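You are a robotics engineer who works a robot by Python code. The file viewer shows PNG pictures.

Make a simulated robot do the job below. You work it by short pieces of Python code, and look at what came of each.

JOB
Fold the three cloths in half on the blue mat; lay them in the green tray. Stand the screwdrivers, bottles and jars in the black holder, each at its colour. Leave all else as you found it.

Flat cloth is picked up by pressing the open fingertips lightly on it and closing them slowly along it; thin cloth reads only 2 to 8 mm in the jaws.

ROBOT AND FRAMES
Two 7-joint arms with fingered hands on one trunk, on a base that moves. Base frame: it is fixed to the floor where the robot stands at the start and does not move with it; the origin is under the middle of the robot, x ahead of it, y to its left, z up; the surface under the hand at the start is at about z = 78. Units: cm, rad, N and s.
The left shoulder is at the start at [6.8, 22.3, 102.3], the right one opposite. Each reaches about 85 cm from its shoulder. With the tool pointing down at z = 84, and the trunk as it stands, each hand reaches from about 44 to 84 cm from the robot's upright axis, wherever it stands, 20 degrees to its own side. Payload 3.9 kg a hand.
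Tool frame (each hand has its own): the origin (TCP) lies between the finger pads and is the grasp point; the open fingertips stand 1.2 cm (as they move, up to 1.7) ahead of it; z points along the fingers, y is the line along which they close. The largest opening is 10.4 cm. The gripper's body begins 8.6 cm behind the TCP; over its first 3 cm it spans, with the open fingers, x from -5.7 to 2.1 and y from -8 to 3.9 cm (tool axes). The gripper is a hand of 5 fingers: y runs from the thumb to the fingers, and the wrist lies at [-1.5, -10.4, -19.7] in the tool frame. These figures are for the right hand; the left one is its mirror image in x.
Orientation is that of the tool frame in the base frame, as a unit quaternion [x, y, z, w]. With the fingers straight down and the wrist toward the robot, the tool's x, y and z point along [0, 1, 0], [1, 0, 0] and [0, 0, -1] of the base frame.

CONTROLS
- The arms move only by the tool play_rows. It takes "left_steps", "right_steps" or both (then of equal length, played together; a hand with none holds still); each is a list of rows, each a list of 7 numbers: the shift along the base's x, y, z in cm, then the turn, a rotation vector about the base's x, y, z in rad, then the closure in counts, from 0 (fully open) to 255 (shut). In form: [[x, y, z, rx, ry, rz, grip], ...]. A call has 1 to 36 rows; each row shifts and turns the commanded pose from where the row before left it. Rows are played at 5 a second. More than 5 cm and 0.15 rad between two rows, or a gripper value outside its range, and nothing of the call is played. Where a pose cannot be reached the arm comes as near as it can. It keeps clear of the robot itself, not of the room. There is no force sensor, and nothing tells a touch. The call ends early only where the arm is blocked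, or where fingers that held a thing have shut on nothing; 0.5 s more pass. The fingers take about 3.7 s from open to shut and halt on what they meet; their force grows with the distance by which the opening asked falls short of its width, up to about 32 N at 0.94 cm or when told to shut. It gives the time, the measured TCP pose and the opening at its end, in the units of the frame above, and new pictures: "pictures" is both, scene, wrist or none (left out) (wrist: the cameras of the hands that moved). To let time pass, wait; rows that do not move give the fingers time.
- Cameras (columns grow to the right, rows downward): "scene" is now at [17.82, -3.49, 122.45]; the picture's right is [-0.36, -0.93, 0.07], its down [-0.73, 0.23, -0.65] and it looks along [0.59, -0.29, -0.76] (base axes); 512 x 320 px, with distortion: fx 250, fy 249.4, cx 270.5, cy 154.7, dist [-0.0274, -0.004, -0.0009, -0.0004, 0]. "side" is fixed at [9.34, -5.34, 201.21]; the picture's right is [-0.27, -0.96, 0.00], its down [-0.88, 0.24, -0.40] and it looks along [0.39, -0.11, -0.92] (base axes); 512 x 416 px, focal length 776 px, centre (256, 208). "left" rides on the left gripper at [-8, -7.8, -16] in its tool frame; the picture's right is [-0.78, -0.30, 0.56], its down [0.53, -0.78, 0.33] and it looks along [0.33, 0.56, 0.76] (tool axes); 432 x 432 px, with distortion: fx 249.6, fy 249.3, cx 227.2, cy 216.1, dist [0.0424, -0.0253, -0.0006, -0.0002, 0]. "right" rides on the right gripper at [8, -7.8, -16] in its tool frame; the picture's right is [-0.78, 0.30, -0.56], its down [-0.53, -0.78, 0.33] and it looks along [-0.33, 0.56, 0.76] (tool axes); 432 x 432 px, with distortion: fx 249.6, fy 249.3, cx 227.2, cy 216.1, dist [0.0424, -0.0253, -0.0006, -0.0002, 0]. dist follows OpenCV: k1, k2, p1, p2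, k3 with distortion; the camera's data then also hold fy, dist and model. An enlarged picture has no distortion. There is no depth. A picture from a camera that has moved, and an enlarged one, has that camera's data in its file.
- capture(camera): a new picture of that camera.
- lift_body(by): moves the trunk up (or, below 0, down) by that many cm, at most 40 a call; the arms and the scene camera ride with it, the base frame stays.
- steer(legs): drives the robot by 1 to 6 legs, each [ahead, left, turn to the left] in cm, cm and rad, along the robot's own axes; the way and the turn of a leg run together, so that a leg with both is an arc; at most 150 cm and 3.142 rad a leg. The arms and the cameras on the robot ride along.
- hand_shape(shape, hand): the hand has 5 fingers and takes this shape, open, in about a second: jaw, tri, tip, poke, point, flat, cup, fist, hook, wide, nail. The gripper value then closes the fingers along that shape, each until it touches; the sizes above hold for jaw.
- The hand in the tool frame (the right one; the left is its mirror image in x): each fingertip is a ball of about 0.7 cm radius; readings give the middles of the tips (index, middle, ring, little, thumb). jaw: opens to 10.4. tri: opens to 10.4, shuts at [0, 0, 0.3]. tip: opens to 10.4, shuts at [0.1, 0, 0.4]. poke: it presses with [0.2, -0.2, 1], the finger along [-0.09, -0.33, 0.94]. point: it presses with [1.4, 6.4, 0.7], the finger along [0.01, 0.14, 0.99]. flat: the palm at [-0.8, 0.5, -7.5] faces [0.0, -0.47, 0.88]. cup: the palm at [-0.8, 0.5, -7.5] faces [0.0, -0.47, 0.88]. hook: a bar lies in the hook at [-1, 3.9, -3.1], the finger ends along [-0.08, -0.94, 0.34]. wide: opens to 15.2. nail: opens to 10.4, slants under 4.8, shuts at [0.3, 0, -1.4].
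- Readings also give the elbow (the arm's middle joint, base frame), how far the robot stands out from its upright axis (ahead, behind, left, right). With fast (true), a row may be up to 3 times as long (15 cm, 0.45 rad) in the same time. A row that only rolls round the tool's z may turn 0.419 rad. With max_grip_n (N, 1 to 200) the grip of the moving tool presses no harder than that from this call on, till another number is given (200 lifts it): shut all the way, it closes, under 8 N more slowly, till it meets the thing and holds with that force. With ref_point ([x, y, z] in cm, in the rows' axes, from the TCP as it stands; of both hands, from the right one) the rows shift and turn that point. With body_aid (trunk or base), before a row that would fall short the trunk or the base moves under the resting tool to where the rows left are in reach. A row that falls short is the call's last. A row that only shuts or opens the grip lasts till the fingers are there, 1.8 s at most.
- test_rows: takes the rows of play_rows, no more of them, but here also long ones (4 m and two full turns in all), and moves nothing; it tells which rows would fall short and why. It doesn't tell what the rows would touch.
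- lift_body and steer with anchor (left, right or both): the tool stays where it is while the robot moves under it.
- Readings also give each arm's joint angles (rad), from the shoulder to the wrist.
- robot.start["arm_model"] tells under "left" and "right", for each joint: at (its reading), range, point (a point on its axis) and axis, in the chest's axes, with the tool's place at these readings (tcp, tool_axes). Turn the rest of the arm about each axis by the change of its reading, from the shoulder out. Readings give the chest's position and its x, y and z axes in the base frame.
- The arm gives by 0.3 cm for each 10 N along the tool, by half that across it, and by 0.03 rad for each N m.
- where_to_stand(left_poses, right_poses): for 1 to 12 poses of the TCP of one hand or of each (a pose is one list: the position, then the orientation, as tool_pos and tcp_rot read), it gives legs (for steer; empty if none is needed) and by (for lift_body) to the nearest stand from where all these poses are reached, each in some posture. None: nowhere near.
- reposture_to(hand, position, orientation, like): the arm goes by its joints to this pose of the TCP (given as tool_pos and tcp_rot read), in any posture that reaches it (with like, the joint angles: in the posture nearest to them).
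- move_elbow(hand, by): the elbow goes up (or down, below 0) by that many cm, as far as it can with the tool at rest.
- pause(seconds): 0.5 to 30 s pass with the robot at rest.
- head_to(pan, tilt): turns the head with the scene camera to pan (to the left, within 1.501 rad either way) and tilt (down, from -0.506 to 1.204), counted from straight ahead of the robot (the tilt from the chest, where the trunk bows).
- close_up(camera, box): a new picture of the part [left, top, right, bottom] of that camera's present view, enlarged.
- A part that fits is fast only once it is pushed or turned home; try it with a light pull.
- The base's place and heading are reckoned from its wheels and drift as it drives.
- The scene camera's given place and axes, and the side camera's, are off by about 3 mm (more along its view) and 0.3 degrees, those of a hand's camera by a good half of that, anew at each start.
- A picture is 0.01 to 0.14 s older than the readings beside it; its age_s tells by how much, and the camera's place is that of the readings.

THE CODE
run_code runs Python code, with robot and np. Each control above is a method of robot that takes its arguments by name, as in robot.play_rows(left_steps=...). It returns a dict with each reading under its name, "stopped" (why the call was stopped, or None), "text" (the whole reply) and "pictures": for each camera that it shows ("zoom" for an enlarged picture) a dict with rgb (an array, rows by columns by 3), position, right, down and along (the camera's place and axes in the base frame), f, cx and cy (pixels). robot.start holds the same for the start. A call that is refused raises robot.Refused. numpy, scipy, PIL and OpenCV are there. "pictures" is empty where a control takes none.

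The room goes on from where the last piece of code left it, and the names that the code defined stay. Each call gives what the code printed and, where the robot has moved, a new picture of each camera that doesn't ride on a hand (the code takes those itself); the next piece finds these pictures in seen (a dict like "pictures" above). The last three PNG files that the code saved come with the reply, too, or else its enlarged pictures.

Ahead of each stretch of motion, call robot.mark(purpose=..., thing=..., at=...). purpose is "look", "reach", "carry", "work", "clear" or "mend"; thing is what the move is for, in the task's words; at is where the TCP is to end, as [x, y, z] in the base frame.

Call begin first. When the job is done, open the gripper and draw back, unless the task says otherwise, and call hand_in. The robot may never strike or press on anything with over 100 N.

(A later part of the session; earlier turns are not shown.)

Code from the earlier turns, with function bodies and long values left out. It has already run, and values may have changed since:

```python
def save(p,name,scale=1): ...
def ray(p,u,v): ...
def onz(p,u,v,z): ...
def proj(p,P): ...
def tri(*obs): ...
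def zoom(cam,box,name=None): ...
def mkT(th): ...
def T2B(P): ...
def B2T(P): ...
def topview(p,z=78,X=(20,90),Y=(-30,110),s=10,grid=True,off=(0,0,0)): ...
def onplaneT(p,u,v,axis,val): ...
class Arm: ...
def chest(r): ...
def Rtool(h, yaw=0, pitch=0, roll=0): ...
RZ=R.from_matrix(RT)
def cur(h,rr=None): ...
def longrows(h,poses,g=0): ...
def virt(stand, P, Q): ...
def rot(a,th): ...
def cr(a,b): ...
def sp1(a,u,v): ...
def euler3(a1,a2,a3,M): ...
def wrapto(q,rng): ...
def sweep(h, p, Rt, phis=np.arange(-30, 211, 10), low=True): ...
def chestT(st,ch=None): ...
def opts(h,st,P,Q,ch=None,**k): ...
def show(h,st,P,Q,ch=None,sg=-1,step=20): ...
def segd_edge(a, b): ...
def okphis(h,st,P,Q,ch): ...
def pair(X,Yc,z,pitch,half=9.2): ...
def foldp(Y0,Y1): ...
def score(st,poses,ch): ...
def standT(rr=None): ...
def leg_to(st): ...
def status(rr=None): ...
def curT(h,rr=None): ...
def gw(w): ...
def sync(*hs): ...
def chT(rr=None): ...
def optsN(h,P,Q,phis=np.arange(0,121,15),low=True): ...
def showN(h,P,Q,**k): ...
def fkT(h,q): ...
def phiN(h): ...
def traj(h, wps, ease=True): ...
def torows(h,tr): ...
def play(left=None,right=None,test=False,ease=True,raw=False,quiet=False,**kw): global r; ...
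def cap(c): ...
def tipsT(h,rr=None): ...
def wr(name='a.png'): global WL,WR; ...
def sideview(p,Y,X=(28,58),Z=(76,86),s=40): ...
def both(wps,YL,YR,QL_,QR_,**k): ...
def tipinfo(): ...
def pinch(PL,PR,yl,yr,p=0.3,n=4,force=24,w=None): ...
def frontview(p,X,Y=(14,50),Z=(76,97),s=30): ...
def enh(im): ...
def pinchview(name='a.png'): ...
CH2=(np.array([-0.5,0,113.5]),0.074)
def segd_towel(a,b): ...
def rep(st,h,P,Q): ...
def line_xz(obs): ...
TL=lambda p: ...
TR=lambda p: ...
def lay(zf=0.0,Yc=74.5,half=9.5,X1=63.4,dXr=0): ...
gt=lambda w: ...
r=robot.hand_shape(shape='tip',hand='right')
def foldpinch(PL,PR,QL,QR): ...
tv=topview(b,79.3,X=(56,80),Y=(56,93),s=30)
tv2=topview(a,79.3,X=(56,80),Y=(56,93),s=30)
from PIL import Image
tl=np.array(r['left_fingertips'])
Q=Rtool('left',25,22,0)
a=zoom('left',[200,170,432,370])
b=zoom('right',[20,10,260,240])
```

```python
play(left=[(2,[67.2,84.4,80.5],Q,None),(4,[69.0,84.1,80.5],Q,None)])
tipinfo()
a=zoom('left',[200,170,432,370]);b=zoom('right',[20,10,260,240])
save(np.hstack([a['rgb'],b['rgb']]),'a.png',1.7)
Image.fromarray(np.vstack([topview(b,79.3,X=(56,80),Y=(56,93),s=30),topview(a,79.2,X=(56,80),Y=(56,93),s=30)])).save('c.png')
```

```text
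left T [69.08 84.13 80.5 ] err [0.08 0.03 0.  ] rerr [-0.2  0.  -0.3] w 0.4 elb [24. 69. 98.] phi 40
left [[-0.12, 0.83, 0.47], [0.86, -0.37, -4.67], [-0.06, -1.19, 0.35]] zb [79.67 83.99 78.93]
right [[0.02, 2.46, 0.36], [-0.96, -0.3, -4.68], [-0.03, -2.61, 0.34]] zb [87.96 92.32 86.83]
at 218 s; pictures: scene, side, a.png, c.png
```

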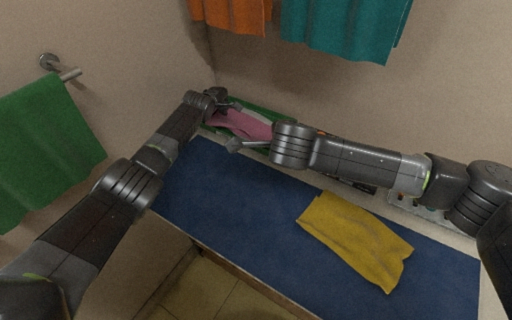

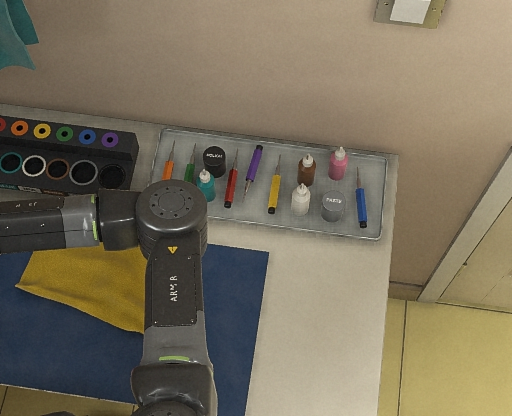

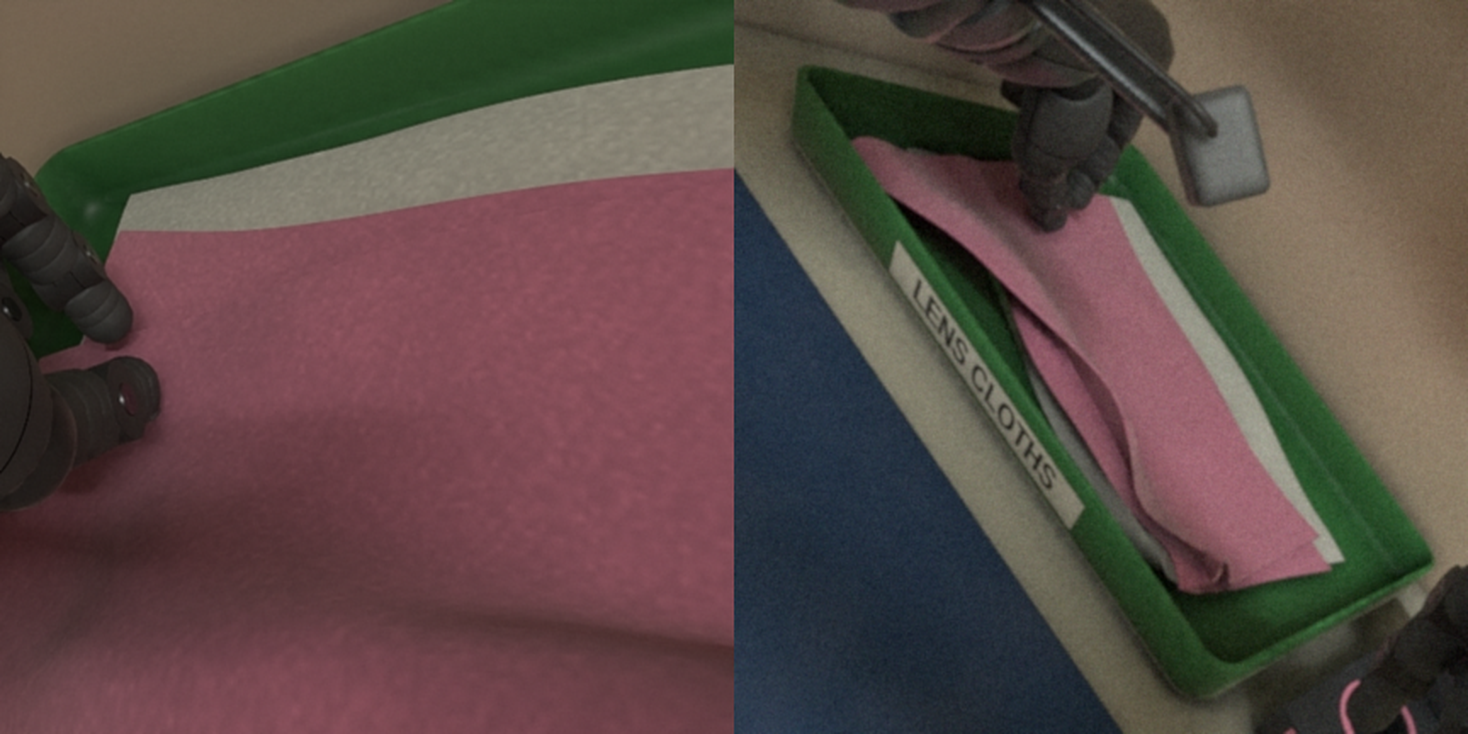

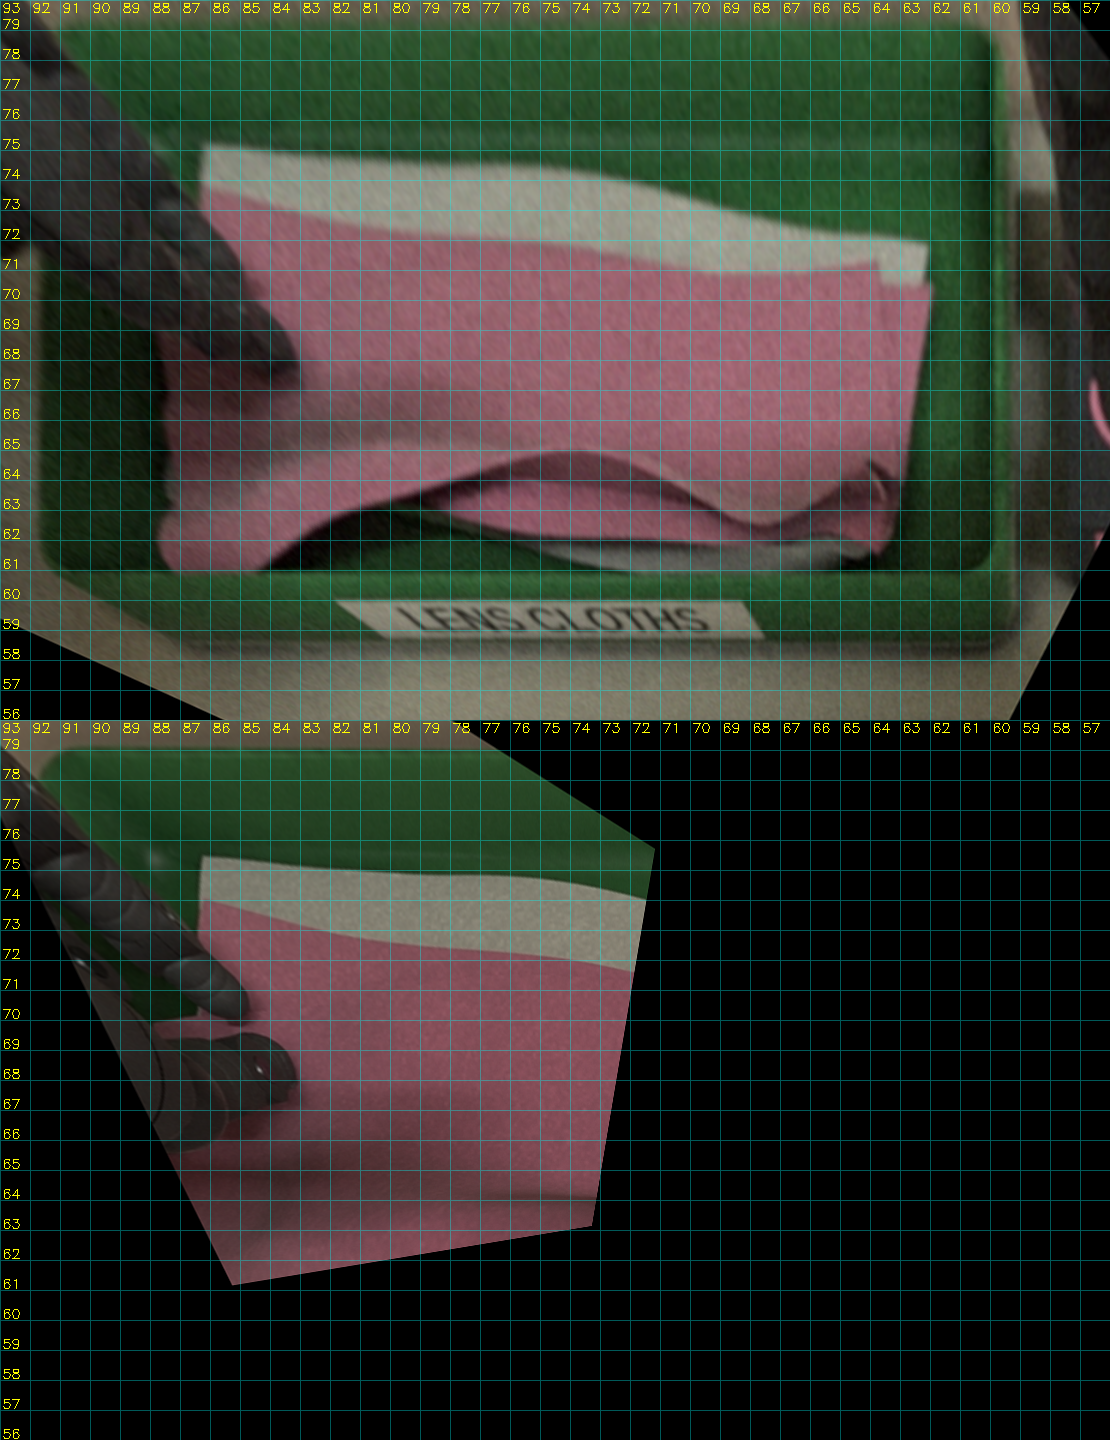

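```python
robot.mark(purpose="work",thing="pink cloth",at=list(T2B([71.5,83.6,80.6])))
Q=Rtool('left',25,27,0)
play(left=[(5,[71.5,83.6,80.6],Q,None)])
tipinfo()
a=zoom('left',[200,170,432,370]);b=zoom('right',[20,10,260,240])
save(np.hstack([a['rgb'],b['rgb']]),'a.png',1.7)
Image.fromarray(np.vstack([topview(b,79.3,X=(56,80),Y=(56,93),s=30),topview(a,79.2,X=(56,80),Y=(56,93),s=30)])).save('c.png')
```

```text
left T [71.58 83.64 80.55] err [ 0.08  0.04 -0.05] rerr [ 0.1  0.1 -0.4] w 0.59 elb [ 26.  67. 100.] phi 38
left [[-0.12, 0.83, 0.47], [0.86, -0.37, -4.67], [0.0, -0.99, 0.2]] zb [79.81 83.85 79.12]
right [[0.02, 2.46, 0.36], [-0.96, -0.3, -4.68], [-0.03, -2.61, 0.34]] zb [87.95 92.32 86.83]
at 220 s; pictures: scene, side, a.png, c.png
```

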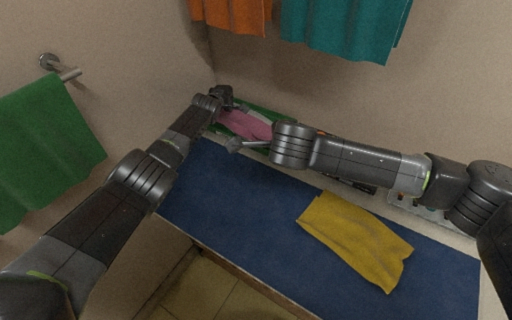

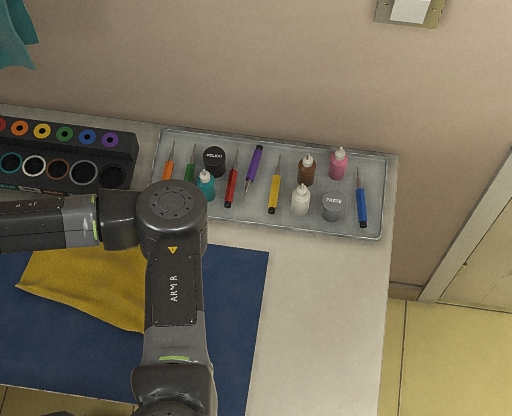

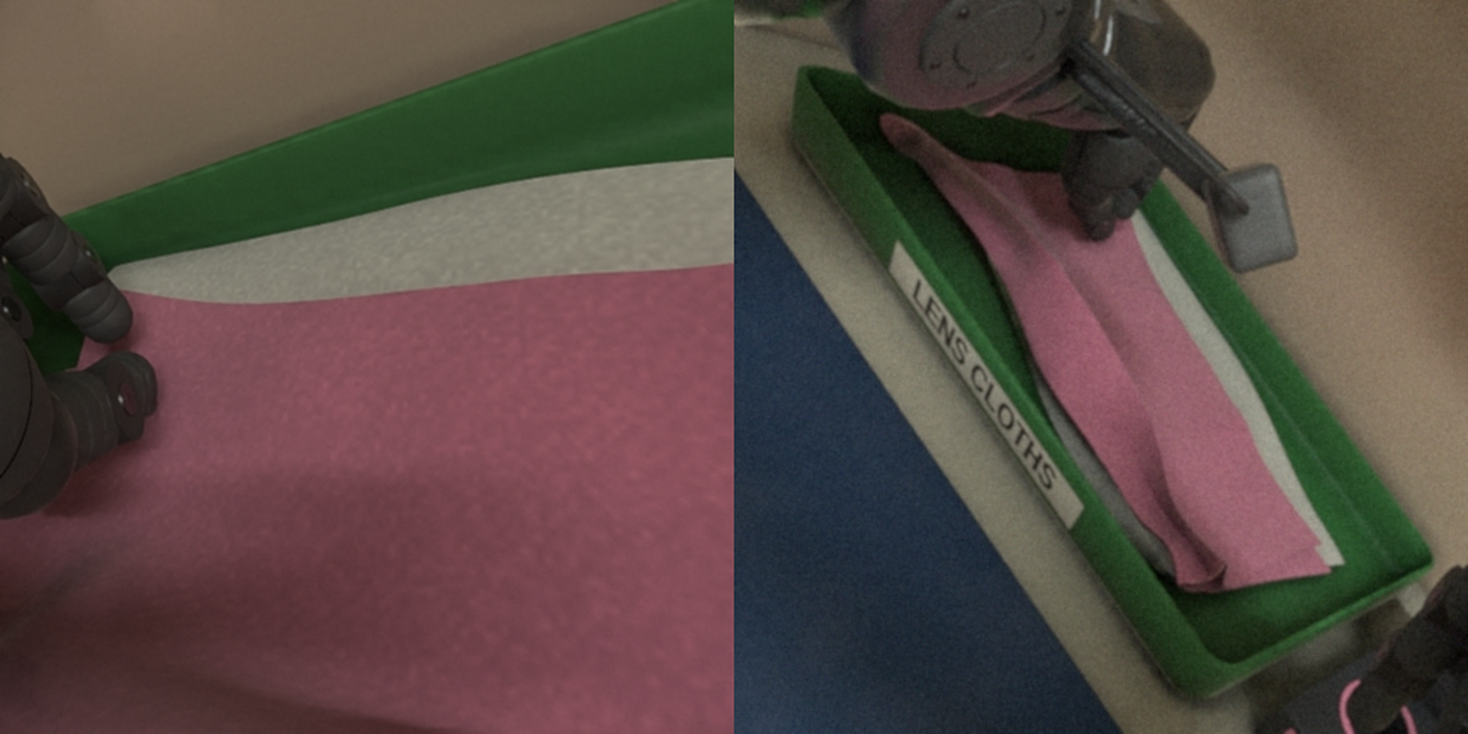

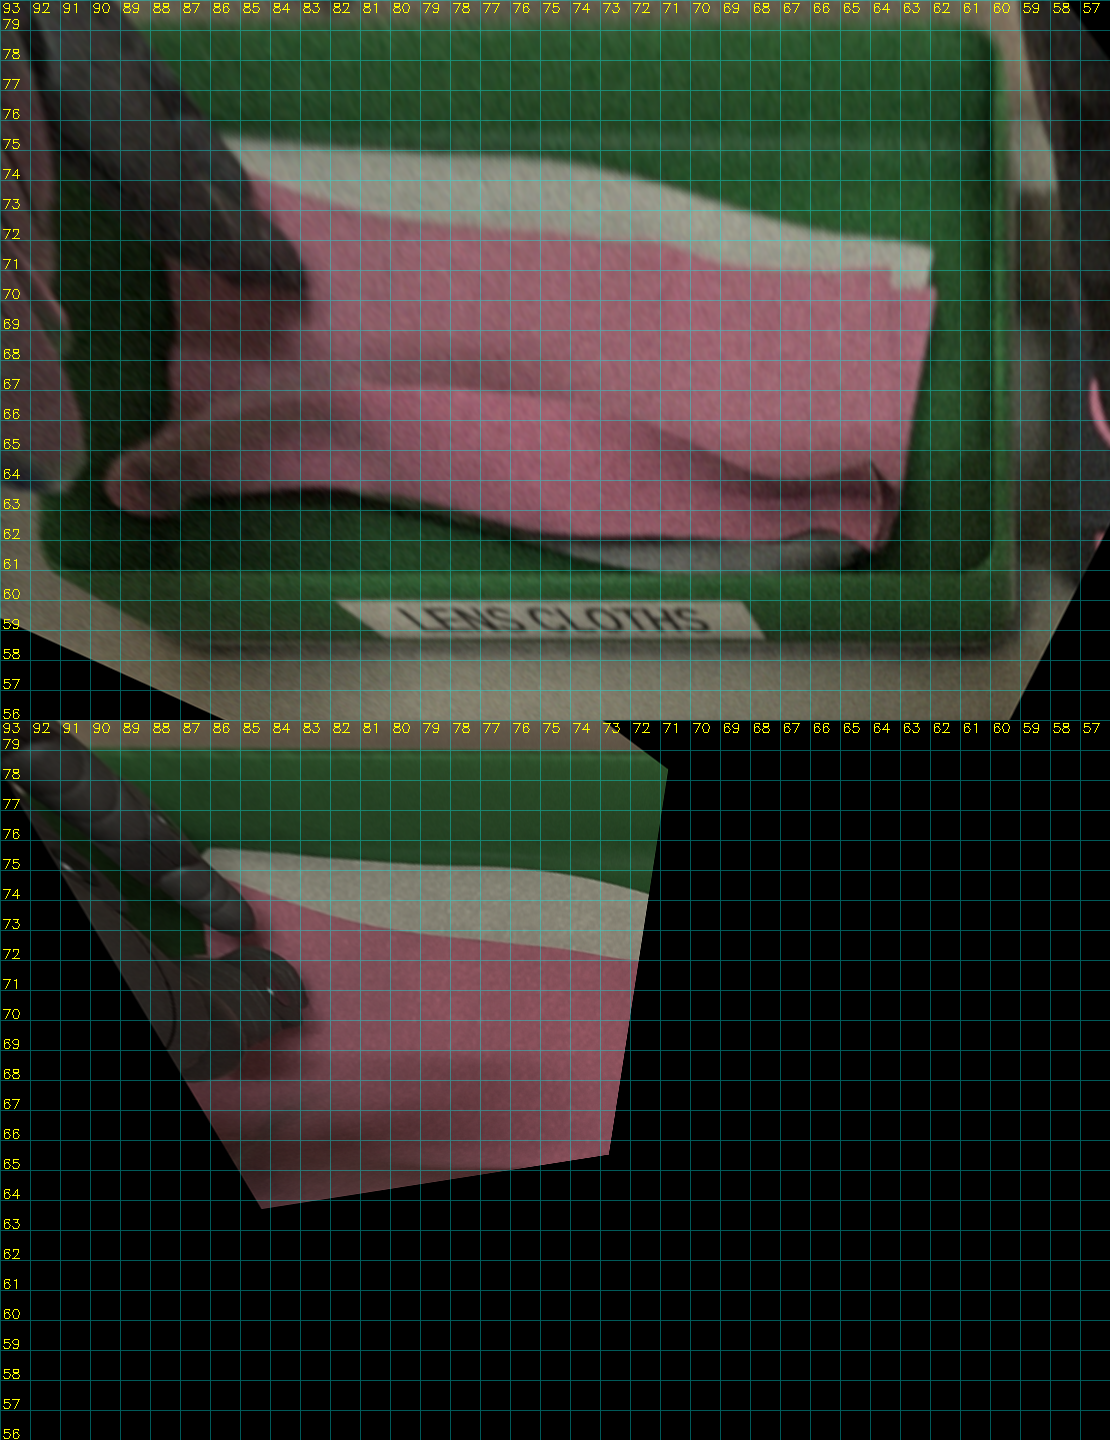

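```python
Q=Rtool('left',25,30,0)
play(left=[(3,[72.6,83.4,80.62],Q,None)])
robot.mark(purpose="clear",thing="pink cloth",at=list(T2B([62,80,89])))
play(left=[(3,[72.0,83.4,84.5],Q,None),(5,[62,80,89],Rtool('left',20,18,0),None)])
a=zoom('left',[200,170,432,370]);b=zoom('right',[20,10,260,240])
save(np.hstack([a['rgb'],b['rgb']]),'a.png',1.7)
Image.fromarray(np.vstack([topview(b,79.3,X=(56,80),Y=(56,93),s=30),topview(a,79.2,X=(56,80),Y=(56,93),s=30)])).save('c.png')
```

```text
left T [72.65 83.41 80.63] err [0.05 0.01 0.01] rerr [-0.3 -0.1 -0.4] w 0.59 elb [ 28.  65. 101.] phi 38
left T [62.11 80.   89.07] err [0.11 0.   0.07] rerr [-0.4  0.2 -0.3] w 0.59 elb [17. 74. 96.] phi 44
at 224 s; pictures: scene, side, a.png, c.png
```

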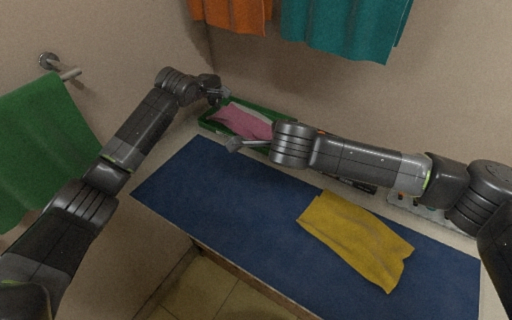

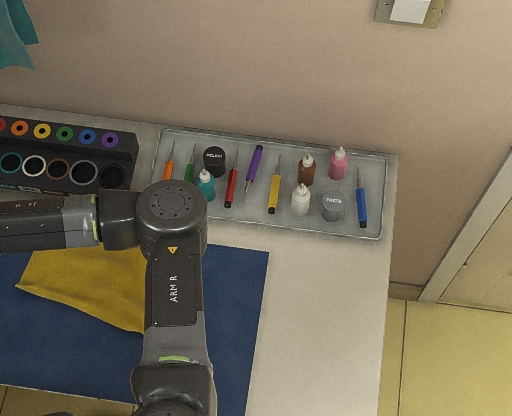

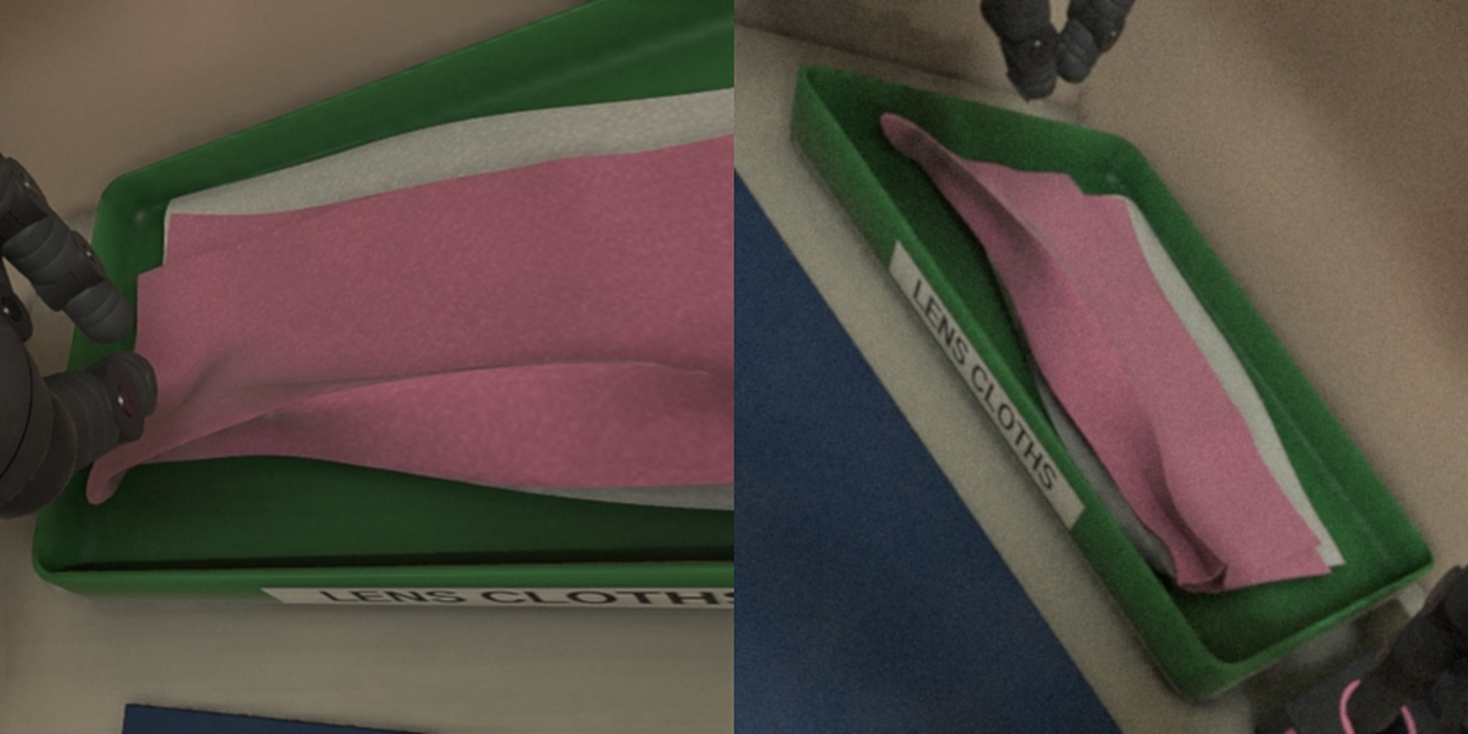

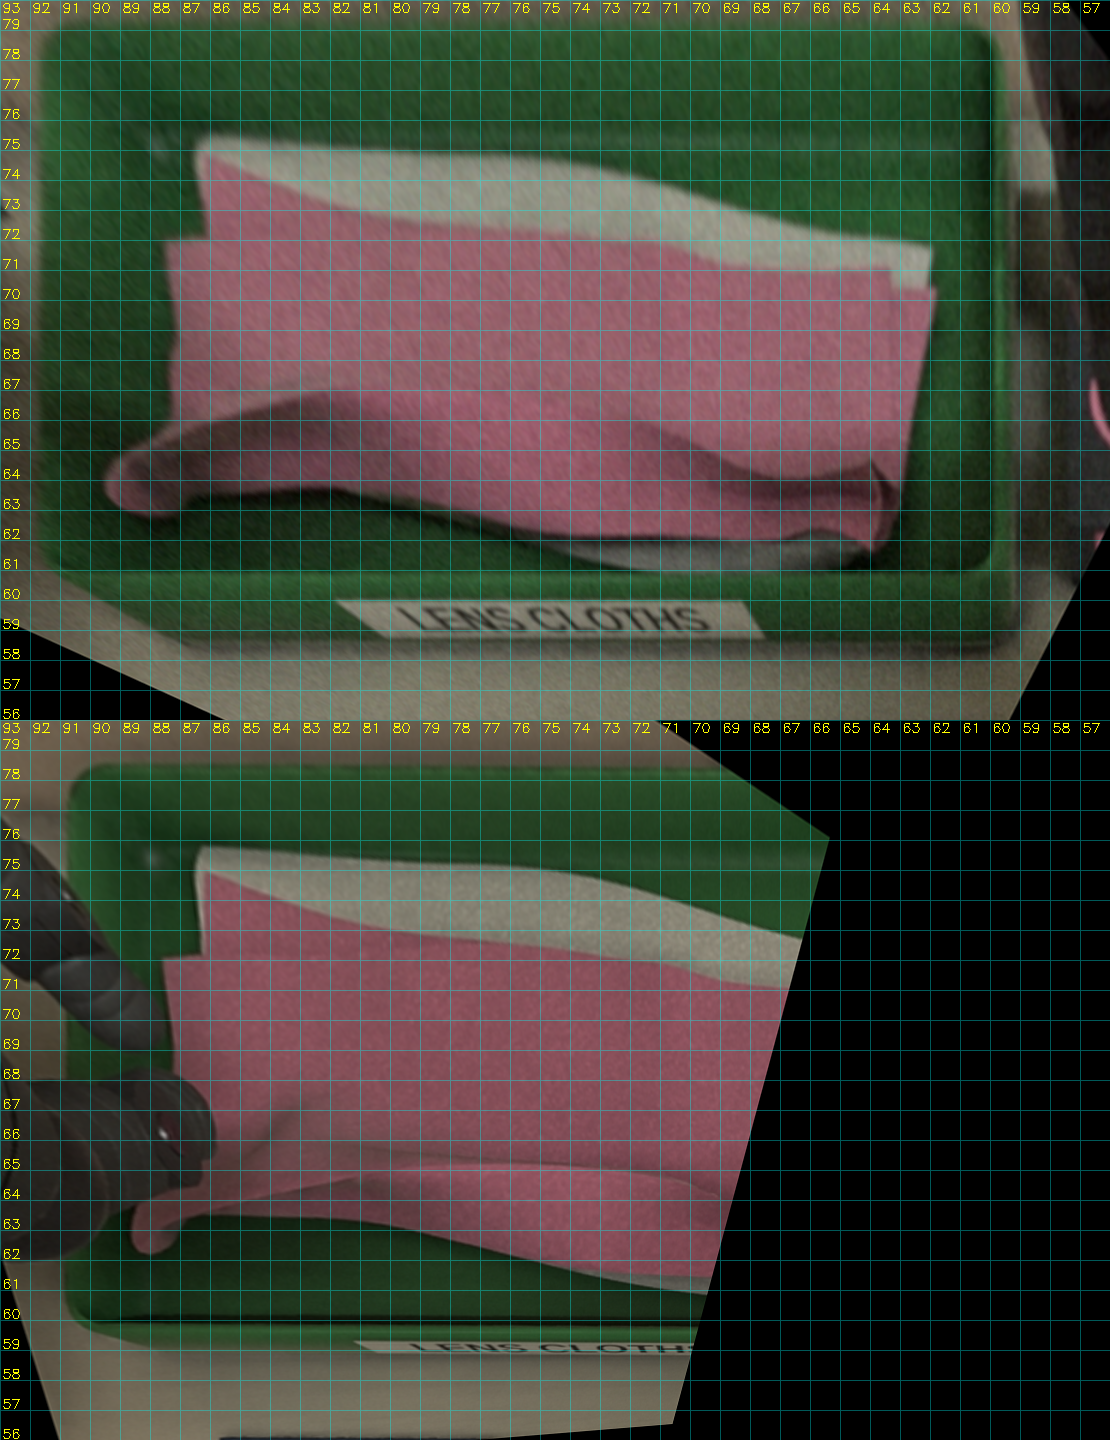

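```python
print(B2T(tri((a,97/1.7,492/1.7),(b,(888-734)/1.7,120/1.7))[0]) if isinstance(tri((a,97/1.7,492/1.7),(b,(888-734)/1.7,120/1.7)),tuple) else B2T(tri((a,97/1.7,492/1.7),(b,(888-734)/1.7,120/1.7))))
z1=zoom('scene',[285,175,425,305],'a.png')
Image.fromarray(topview(z1,78.6,X=(34,62),Y=(12,50),s=28)).save('b.png')
z2=zoom('side',[0,225,170,345])
Image.fromarray(topview(z2,78.6,X=(34,62),Y=(12,50),s=28)).save('c.png')
```

```text
[61.9  86.63 80.91]
at 224 s; pictures: a.png, b.png, c.png
```

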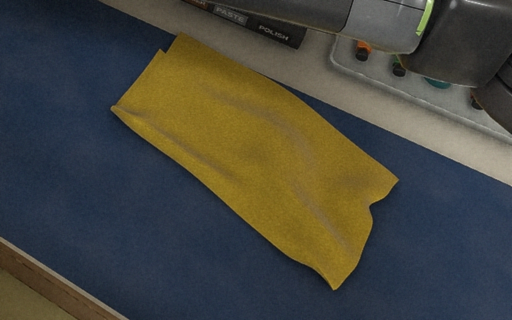

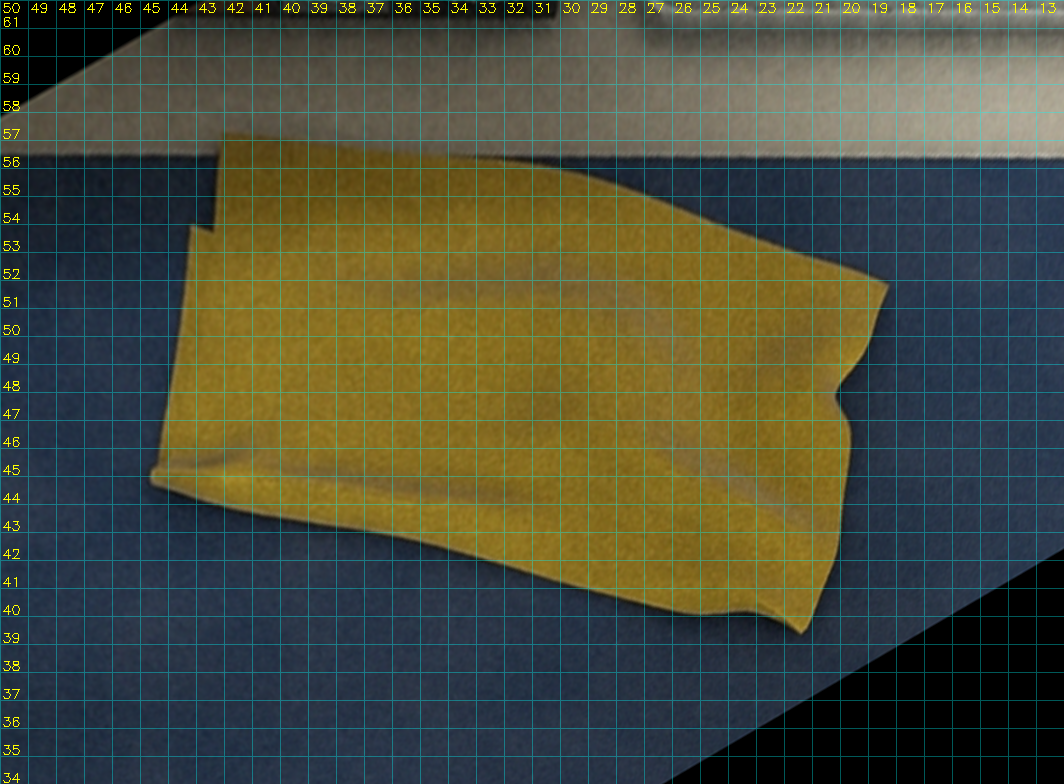

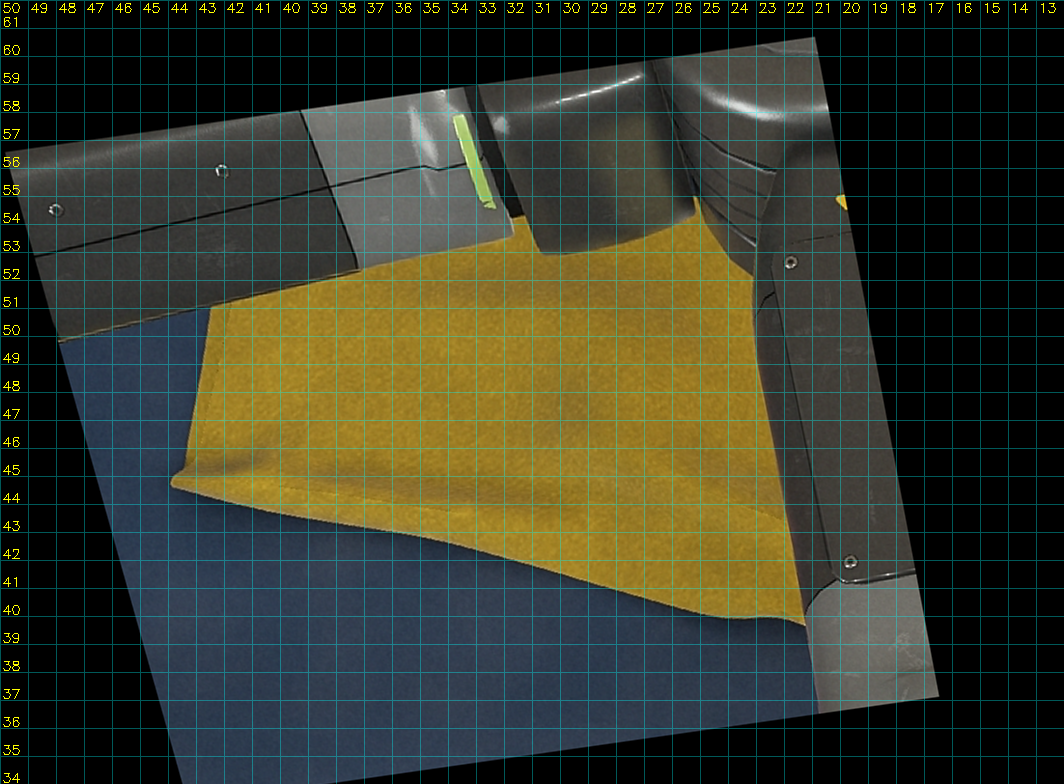

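```python
print(CH2)
PL=np.array([44.7,42.0,79.38]);PR=np.array([40.8,23.9,79.38])
for st in [(6.7,28.7,21.8),(0,26,21.8),(-2.6,25,21.8),(-5,24,21.8),(-3,28,10),(-3,30,0)]:
    print(st)
    rep(st,'left',PL,Rtool('left',0,2,0))
    rep(st,'right',PR,Rtool('right',16,2,0))
print(robot.where_to_stand(left_poses=[list(T2B(PL))+list((RZ*Rtool('left',0,2,0)).as_quat())],right_poses=[list(T2B(PR))+list((RZ*Rtool('right',16,2,0)).as_quat())])['text'][:400])
```

```text
(array([ -0.5,   0. , 113.5]), 0.074)
(6.7, 28.7, 21.8)
  left [44.7  42.   79.38] W [34. 44. 99.] d=36 [(30, '0.42', [13.0, 60.0, 84.0], '26'), (50, '0.45', [17.0, 67.0, 89.0], '19'), (70, '0.45', [21.0, 71.0, 96.0], '14')]
  right [40.8  23.9  79.38] W [31. 19. 99.] d=22 []
(0, 26, 21.8)
  left [44.7  42.   79.38] W [34. 44. 99.] d=42 [(30, '0.53', [10.0, 57.0, 86.0], '29'), (50, '0.60', [13.0, 64.0, 90.0], '22'), (70, '0.68', [15.0, 68.0, 97.0], '18')]
  right [40.8  23.9  79.38] W [31. 19. 99.] d=27 [(30, '0.13', [20.0, -4.0, 83.0], '66'), (50, '0.13', [27.0, -9.0, 89.0], '66'), (70, '0.13', [33.0, -11.0, 96.0], '66')]
(-2.6, 25, 21.8)
  left [44.7  42.   79.38] W [34. 44. 99.] d=44 [(30, '0.52', [9.0, 56.0, 87.0], '30'), (50, '0.65', [11.0, 62.0, 91.0], '23'), (70, '0.77', [14.0, 66.0, 97.0], '19')]
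  right [40.8  23.9  79.38] W [31. 19. 99.] d=30 [(30, '0.22', [19.0, -4.0, 84.0], '66'), (50, '0.22', [25.0, -9.0, 89.0], '66'), (70, '0.22', [31.0, -11.0, 96.0], '66')]
(-5, 24, 21.8)
  left [44.7  42.   79.38] W [34. 44. 99.] d=46 [(30, '0.49', [8.0, 55.0, 87.0], '31'), (50, '0.65', [10.0, 61.0, 92.0], '24'), (70, '0.74', [12.0, 65.0, 98.0], '21')]
  right [40.8  23.9  79.38] W [31. 19. 99.] d=32 [(30, '0.30', [18.0, -4.0, 84.0], '66'), (50, '0.30', [24.0, -9.0, 89.0], '66'), (70, '0.30', [30.0, -11.0, 96.0], '66')]
(-3, 28, 10)
  left [44.7  42.   79.38] W [34. 44. 99.] d=41 [(30, '0.49', [12.0, 59.0, 85.0], '27'), (50, '0.55', [15.0, 66.0, 90.0], '20'), (70, '0.64', [18.0, 69.0, 97.0], '16')]
  right [40.8  23.9  79.38] W [31. 19. 99.] d=33 [(30, '0.33', [15.0, -2.0, 84.0], '66'), (50, '0.33', [21.0, -8.0, 89.0], '66'), (70, '0.33', [26.0, -10.0, 96.0], '66')]
(-3, 30, 0)
  left [44.7  42.   79.38] W [34. 44. 99.] d=37 [(30, '0.42', [14.0, 62.0, 85.0], '25'), (50, '0.47', [18.0, 68.0, 90.0], '18'), (70, '0.51', [22.0, 71.0, 97.0], '14')]
  right [40.8  23.9  79.38] W [31. 19. 99.] d=35 [(30, '0.43', [13.0, -1.0, 84.0], '66'), (50, '0.43', [18.0, -6.0, 89.0], '66'), (70, '0.43', [22.0, -10.0, 96.0], '66')]
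legs: []
by: 10.0
at 224 s; pictures: scene, side
```

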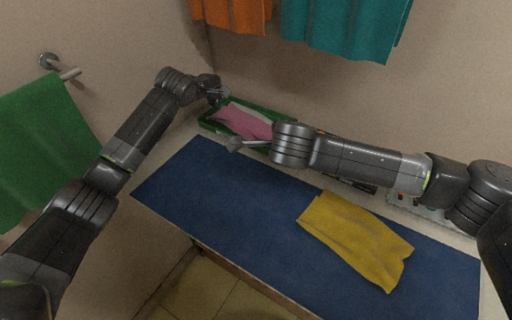

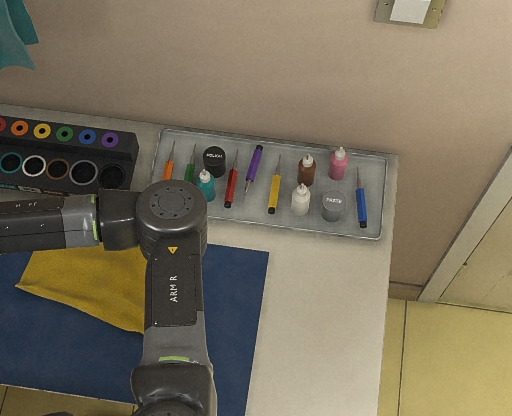

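```python
PL=np.array([44.8,42.1,79.38]);PR=np.array([40.75,24.1,79.38])
QL=Rtool('left',3,2,0);QR=Rtool('right',18,2,0)
robot.mark(purpose="reach",thing="yellow cloth",at=list(T2B((PL+PR)/2)))
r=robot.steer(legs=[[-12,0,0]]);sync();status()
play(left=[(9,[47,52,88],None,gt(3.3)),(7,PL+[0,0,4.5],QL,gt(3.3))],right=[(9,[41.5,31,87.5],None,gt(3.3)),(7,PR+[0,0,4.5],QR,gt(3.3))],test=True)
```

```text
t 225.8 stop None stand [-4.72 24.28 21.9 ] chest [ -5.15  24.26 113.44]
left T [50.87 75.56 88.98] w 0.59 elb [ 6. 69. 96.] q [ 0.97  0.53 -0.59  1.31  0.51 -0.99  0.38]
right T [42.8  49.49 88.48] w 3.56 elb [ 37.  11. 103.] q [ 1.33  0.23 -1.44  1.72  0.45 -1.45  1.33]
TEST ok
at 226 s; pictures: scene, side
```

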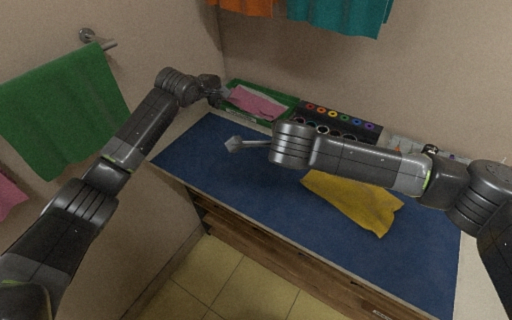

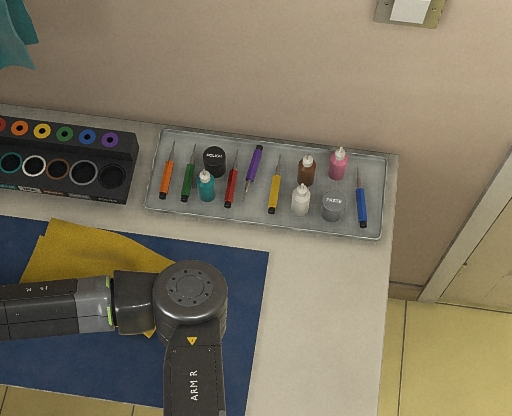

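```python
play(left=[(9,[47,52,88],Rtool('left',9,8,0),gt(3.3)),(7,PL+[0,0,4.5],QL,gt(3.3))],right=[(9,[41.5,31,87.5],Rtool('right',22,6,0),gt(3.3)),(7,PR+[0,0,4.5],QR,gt(3.3))])
wr()
Image.fromarray(np.vstack([topview(WL,78.9,X=(34,60),Y=(15,50),s=28),topview(WR,78.9,X=(34,60),Y=(15,50),s=28)])).save('c.png')
```

```text
left T [44.85 41.94 83.95] err [ 0.05 -0.16  0.07] rerr [ 0.1  0.2 -0.2] w 3.63 elb [11. 59. 92.] phi 42
right T [40.72 24.18 83.88] err [-0.03  0.08  0.  ] rerr [-0.2  0.1 -0. ] w 3.56 elb [ 34. -11. 103.] phi 82
at 230 s; pictures: scene, side, a.png, c.png
```

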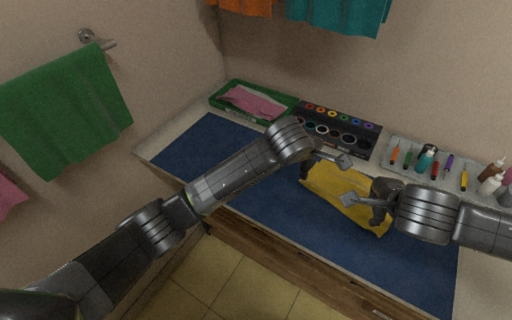

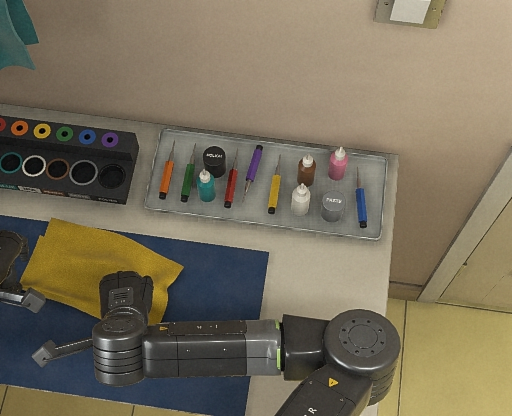

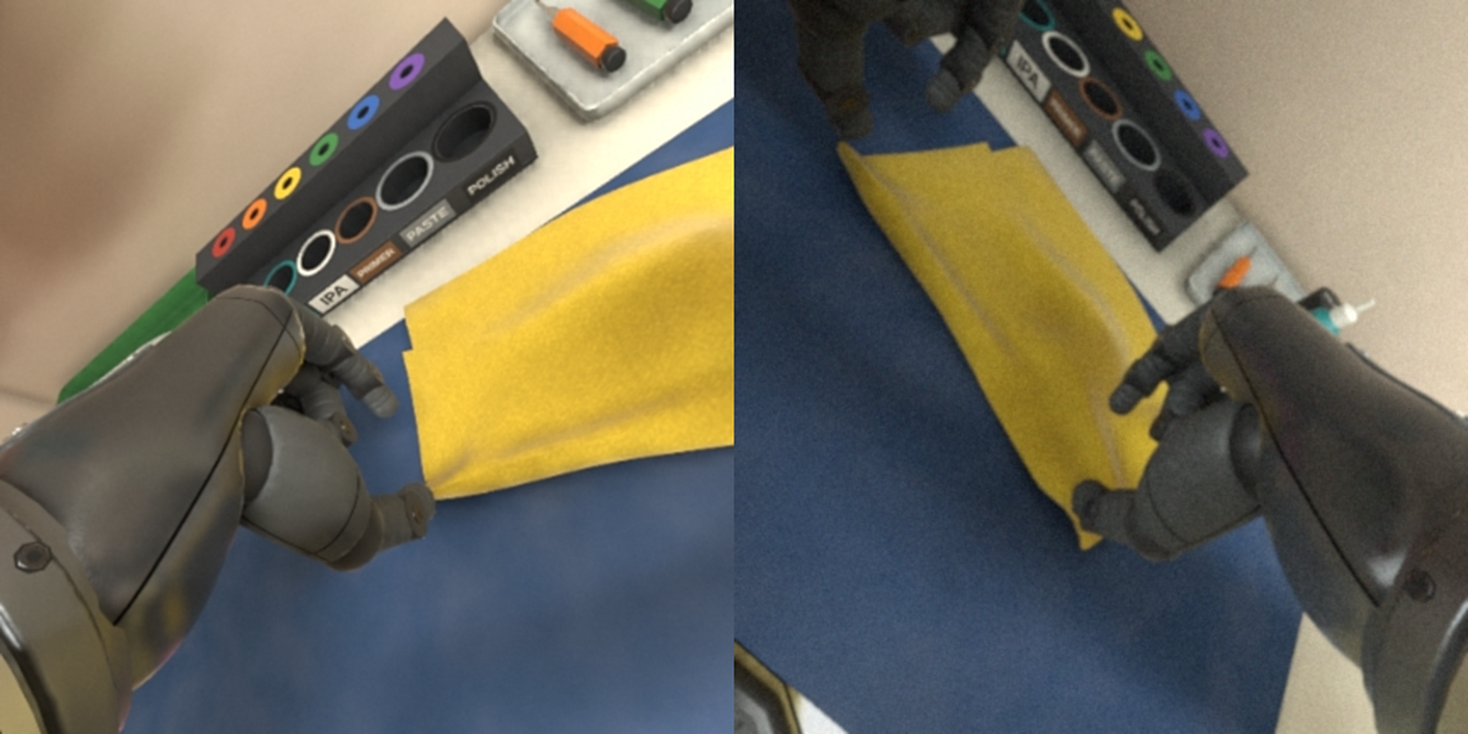

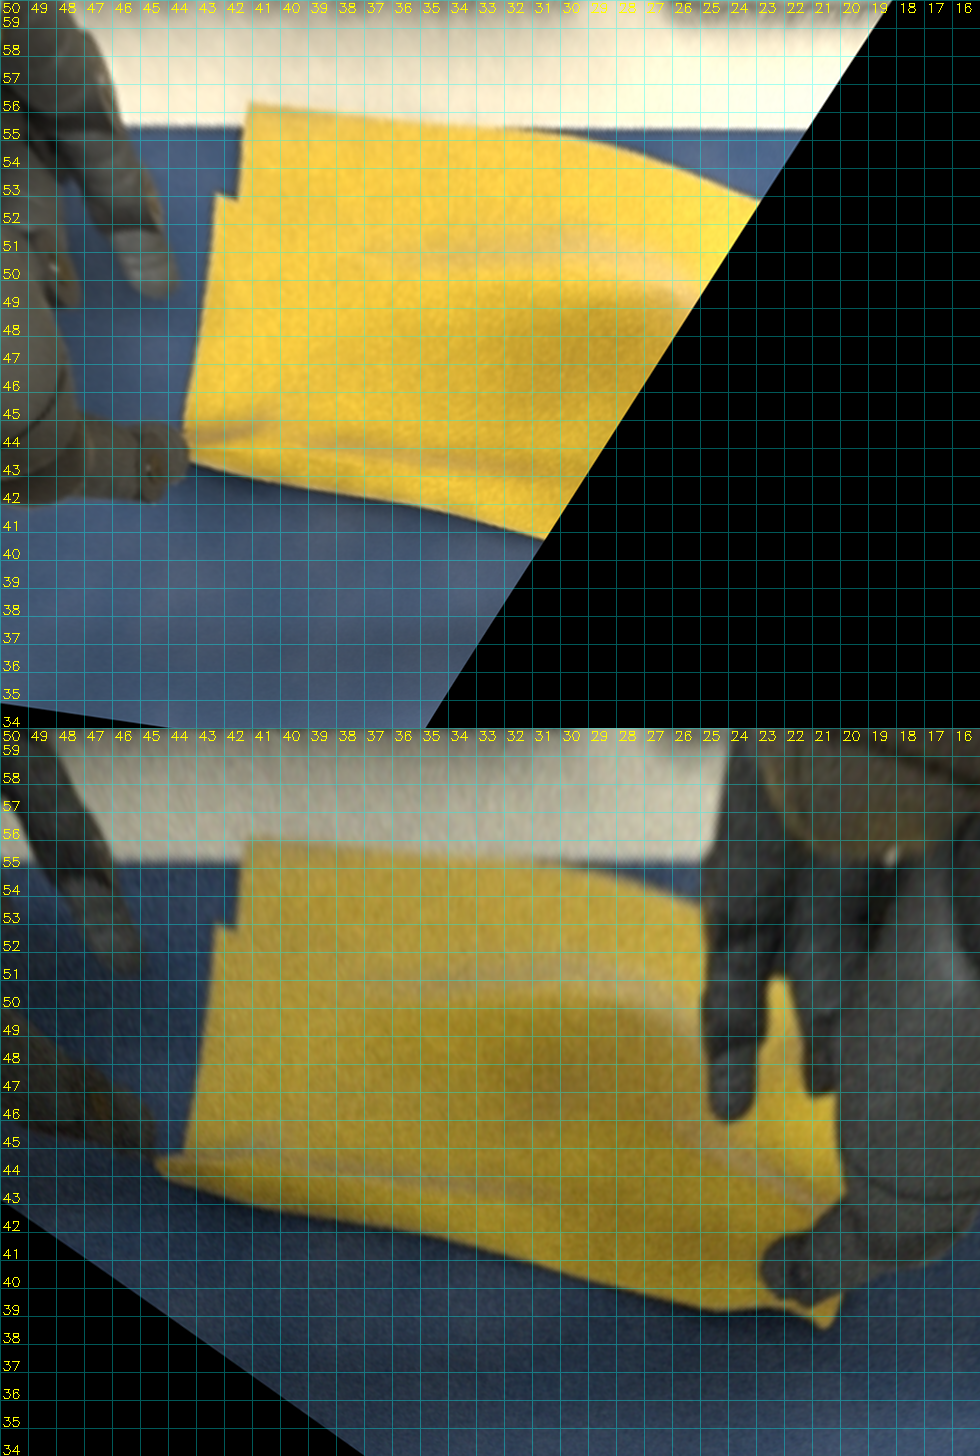

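```python
HV={}
HV['L1a']=zoom('left',[105,85,235,215]);HV['L1b']=zoom('left',[190,5,330,145]);HV['R1']=zoom('right',[160,0,310,150]);HV['L1']=WL;HV['R1f']=WR
HV['S1']=zoom('scene',[285,90,390,165])
PL=np.array([44.2,41.5,79.38]);PR=np.array([40.55,23.3,79.38])
foldpinch(PL,PR,QL,QR)
```

```text
left T [44.28 41.3  79.59] err [ 0.08 -0.2   0.21] rerr [ 0.2  0.1 -0.2] w 3.66 elb [ 9. 59. 90.] phi 42
right T [40.52 23.35 79.58] err [-0.03  0.05  0.2 ] rerr [-0.  -0.1  0.1] w 3.6 elb [ 33. -12. 102.] phi 84
left [[-0.02, 2.48, 0.38], [0.86, -0.37, -4.67], [-0.05, -2.44, 0.16]] zb [78.59 83.55 78.55]
right [[0.03, 2.49, 0.39], [-0.96, -0.3, -4.68], [-0.03, -2.61, 0.34]] zb [78.58 83.55 78.34]
left T [44.23 41.28 79.67] err [ 0.03 -0.22  0.29] rerr [ 0.1  0.1 -0.3] w 0.0 elb [ 9. 59. 90.] phi 42
right T [40.42 23.41 79.57] err [-0.13  0.11  0.19] rerr [-0.1  0.   0.1] w 0.0 elb [ 33. -12. 102.] phi 82
left [[-0.17, 0.77, 0.37], [0.91, -0.43, -5.56], [0.15, -0.56, 0.28]] zb [78.63 84.51 78.57]
right [[0.07, 1.07, 0.5], [-0.79, -0.29, -5.64], [0.06, -0.37, 0.38]] zb [78.41 84.5  78.38]
at 235 s; pictures: scene, side, a.png, b.png
```

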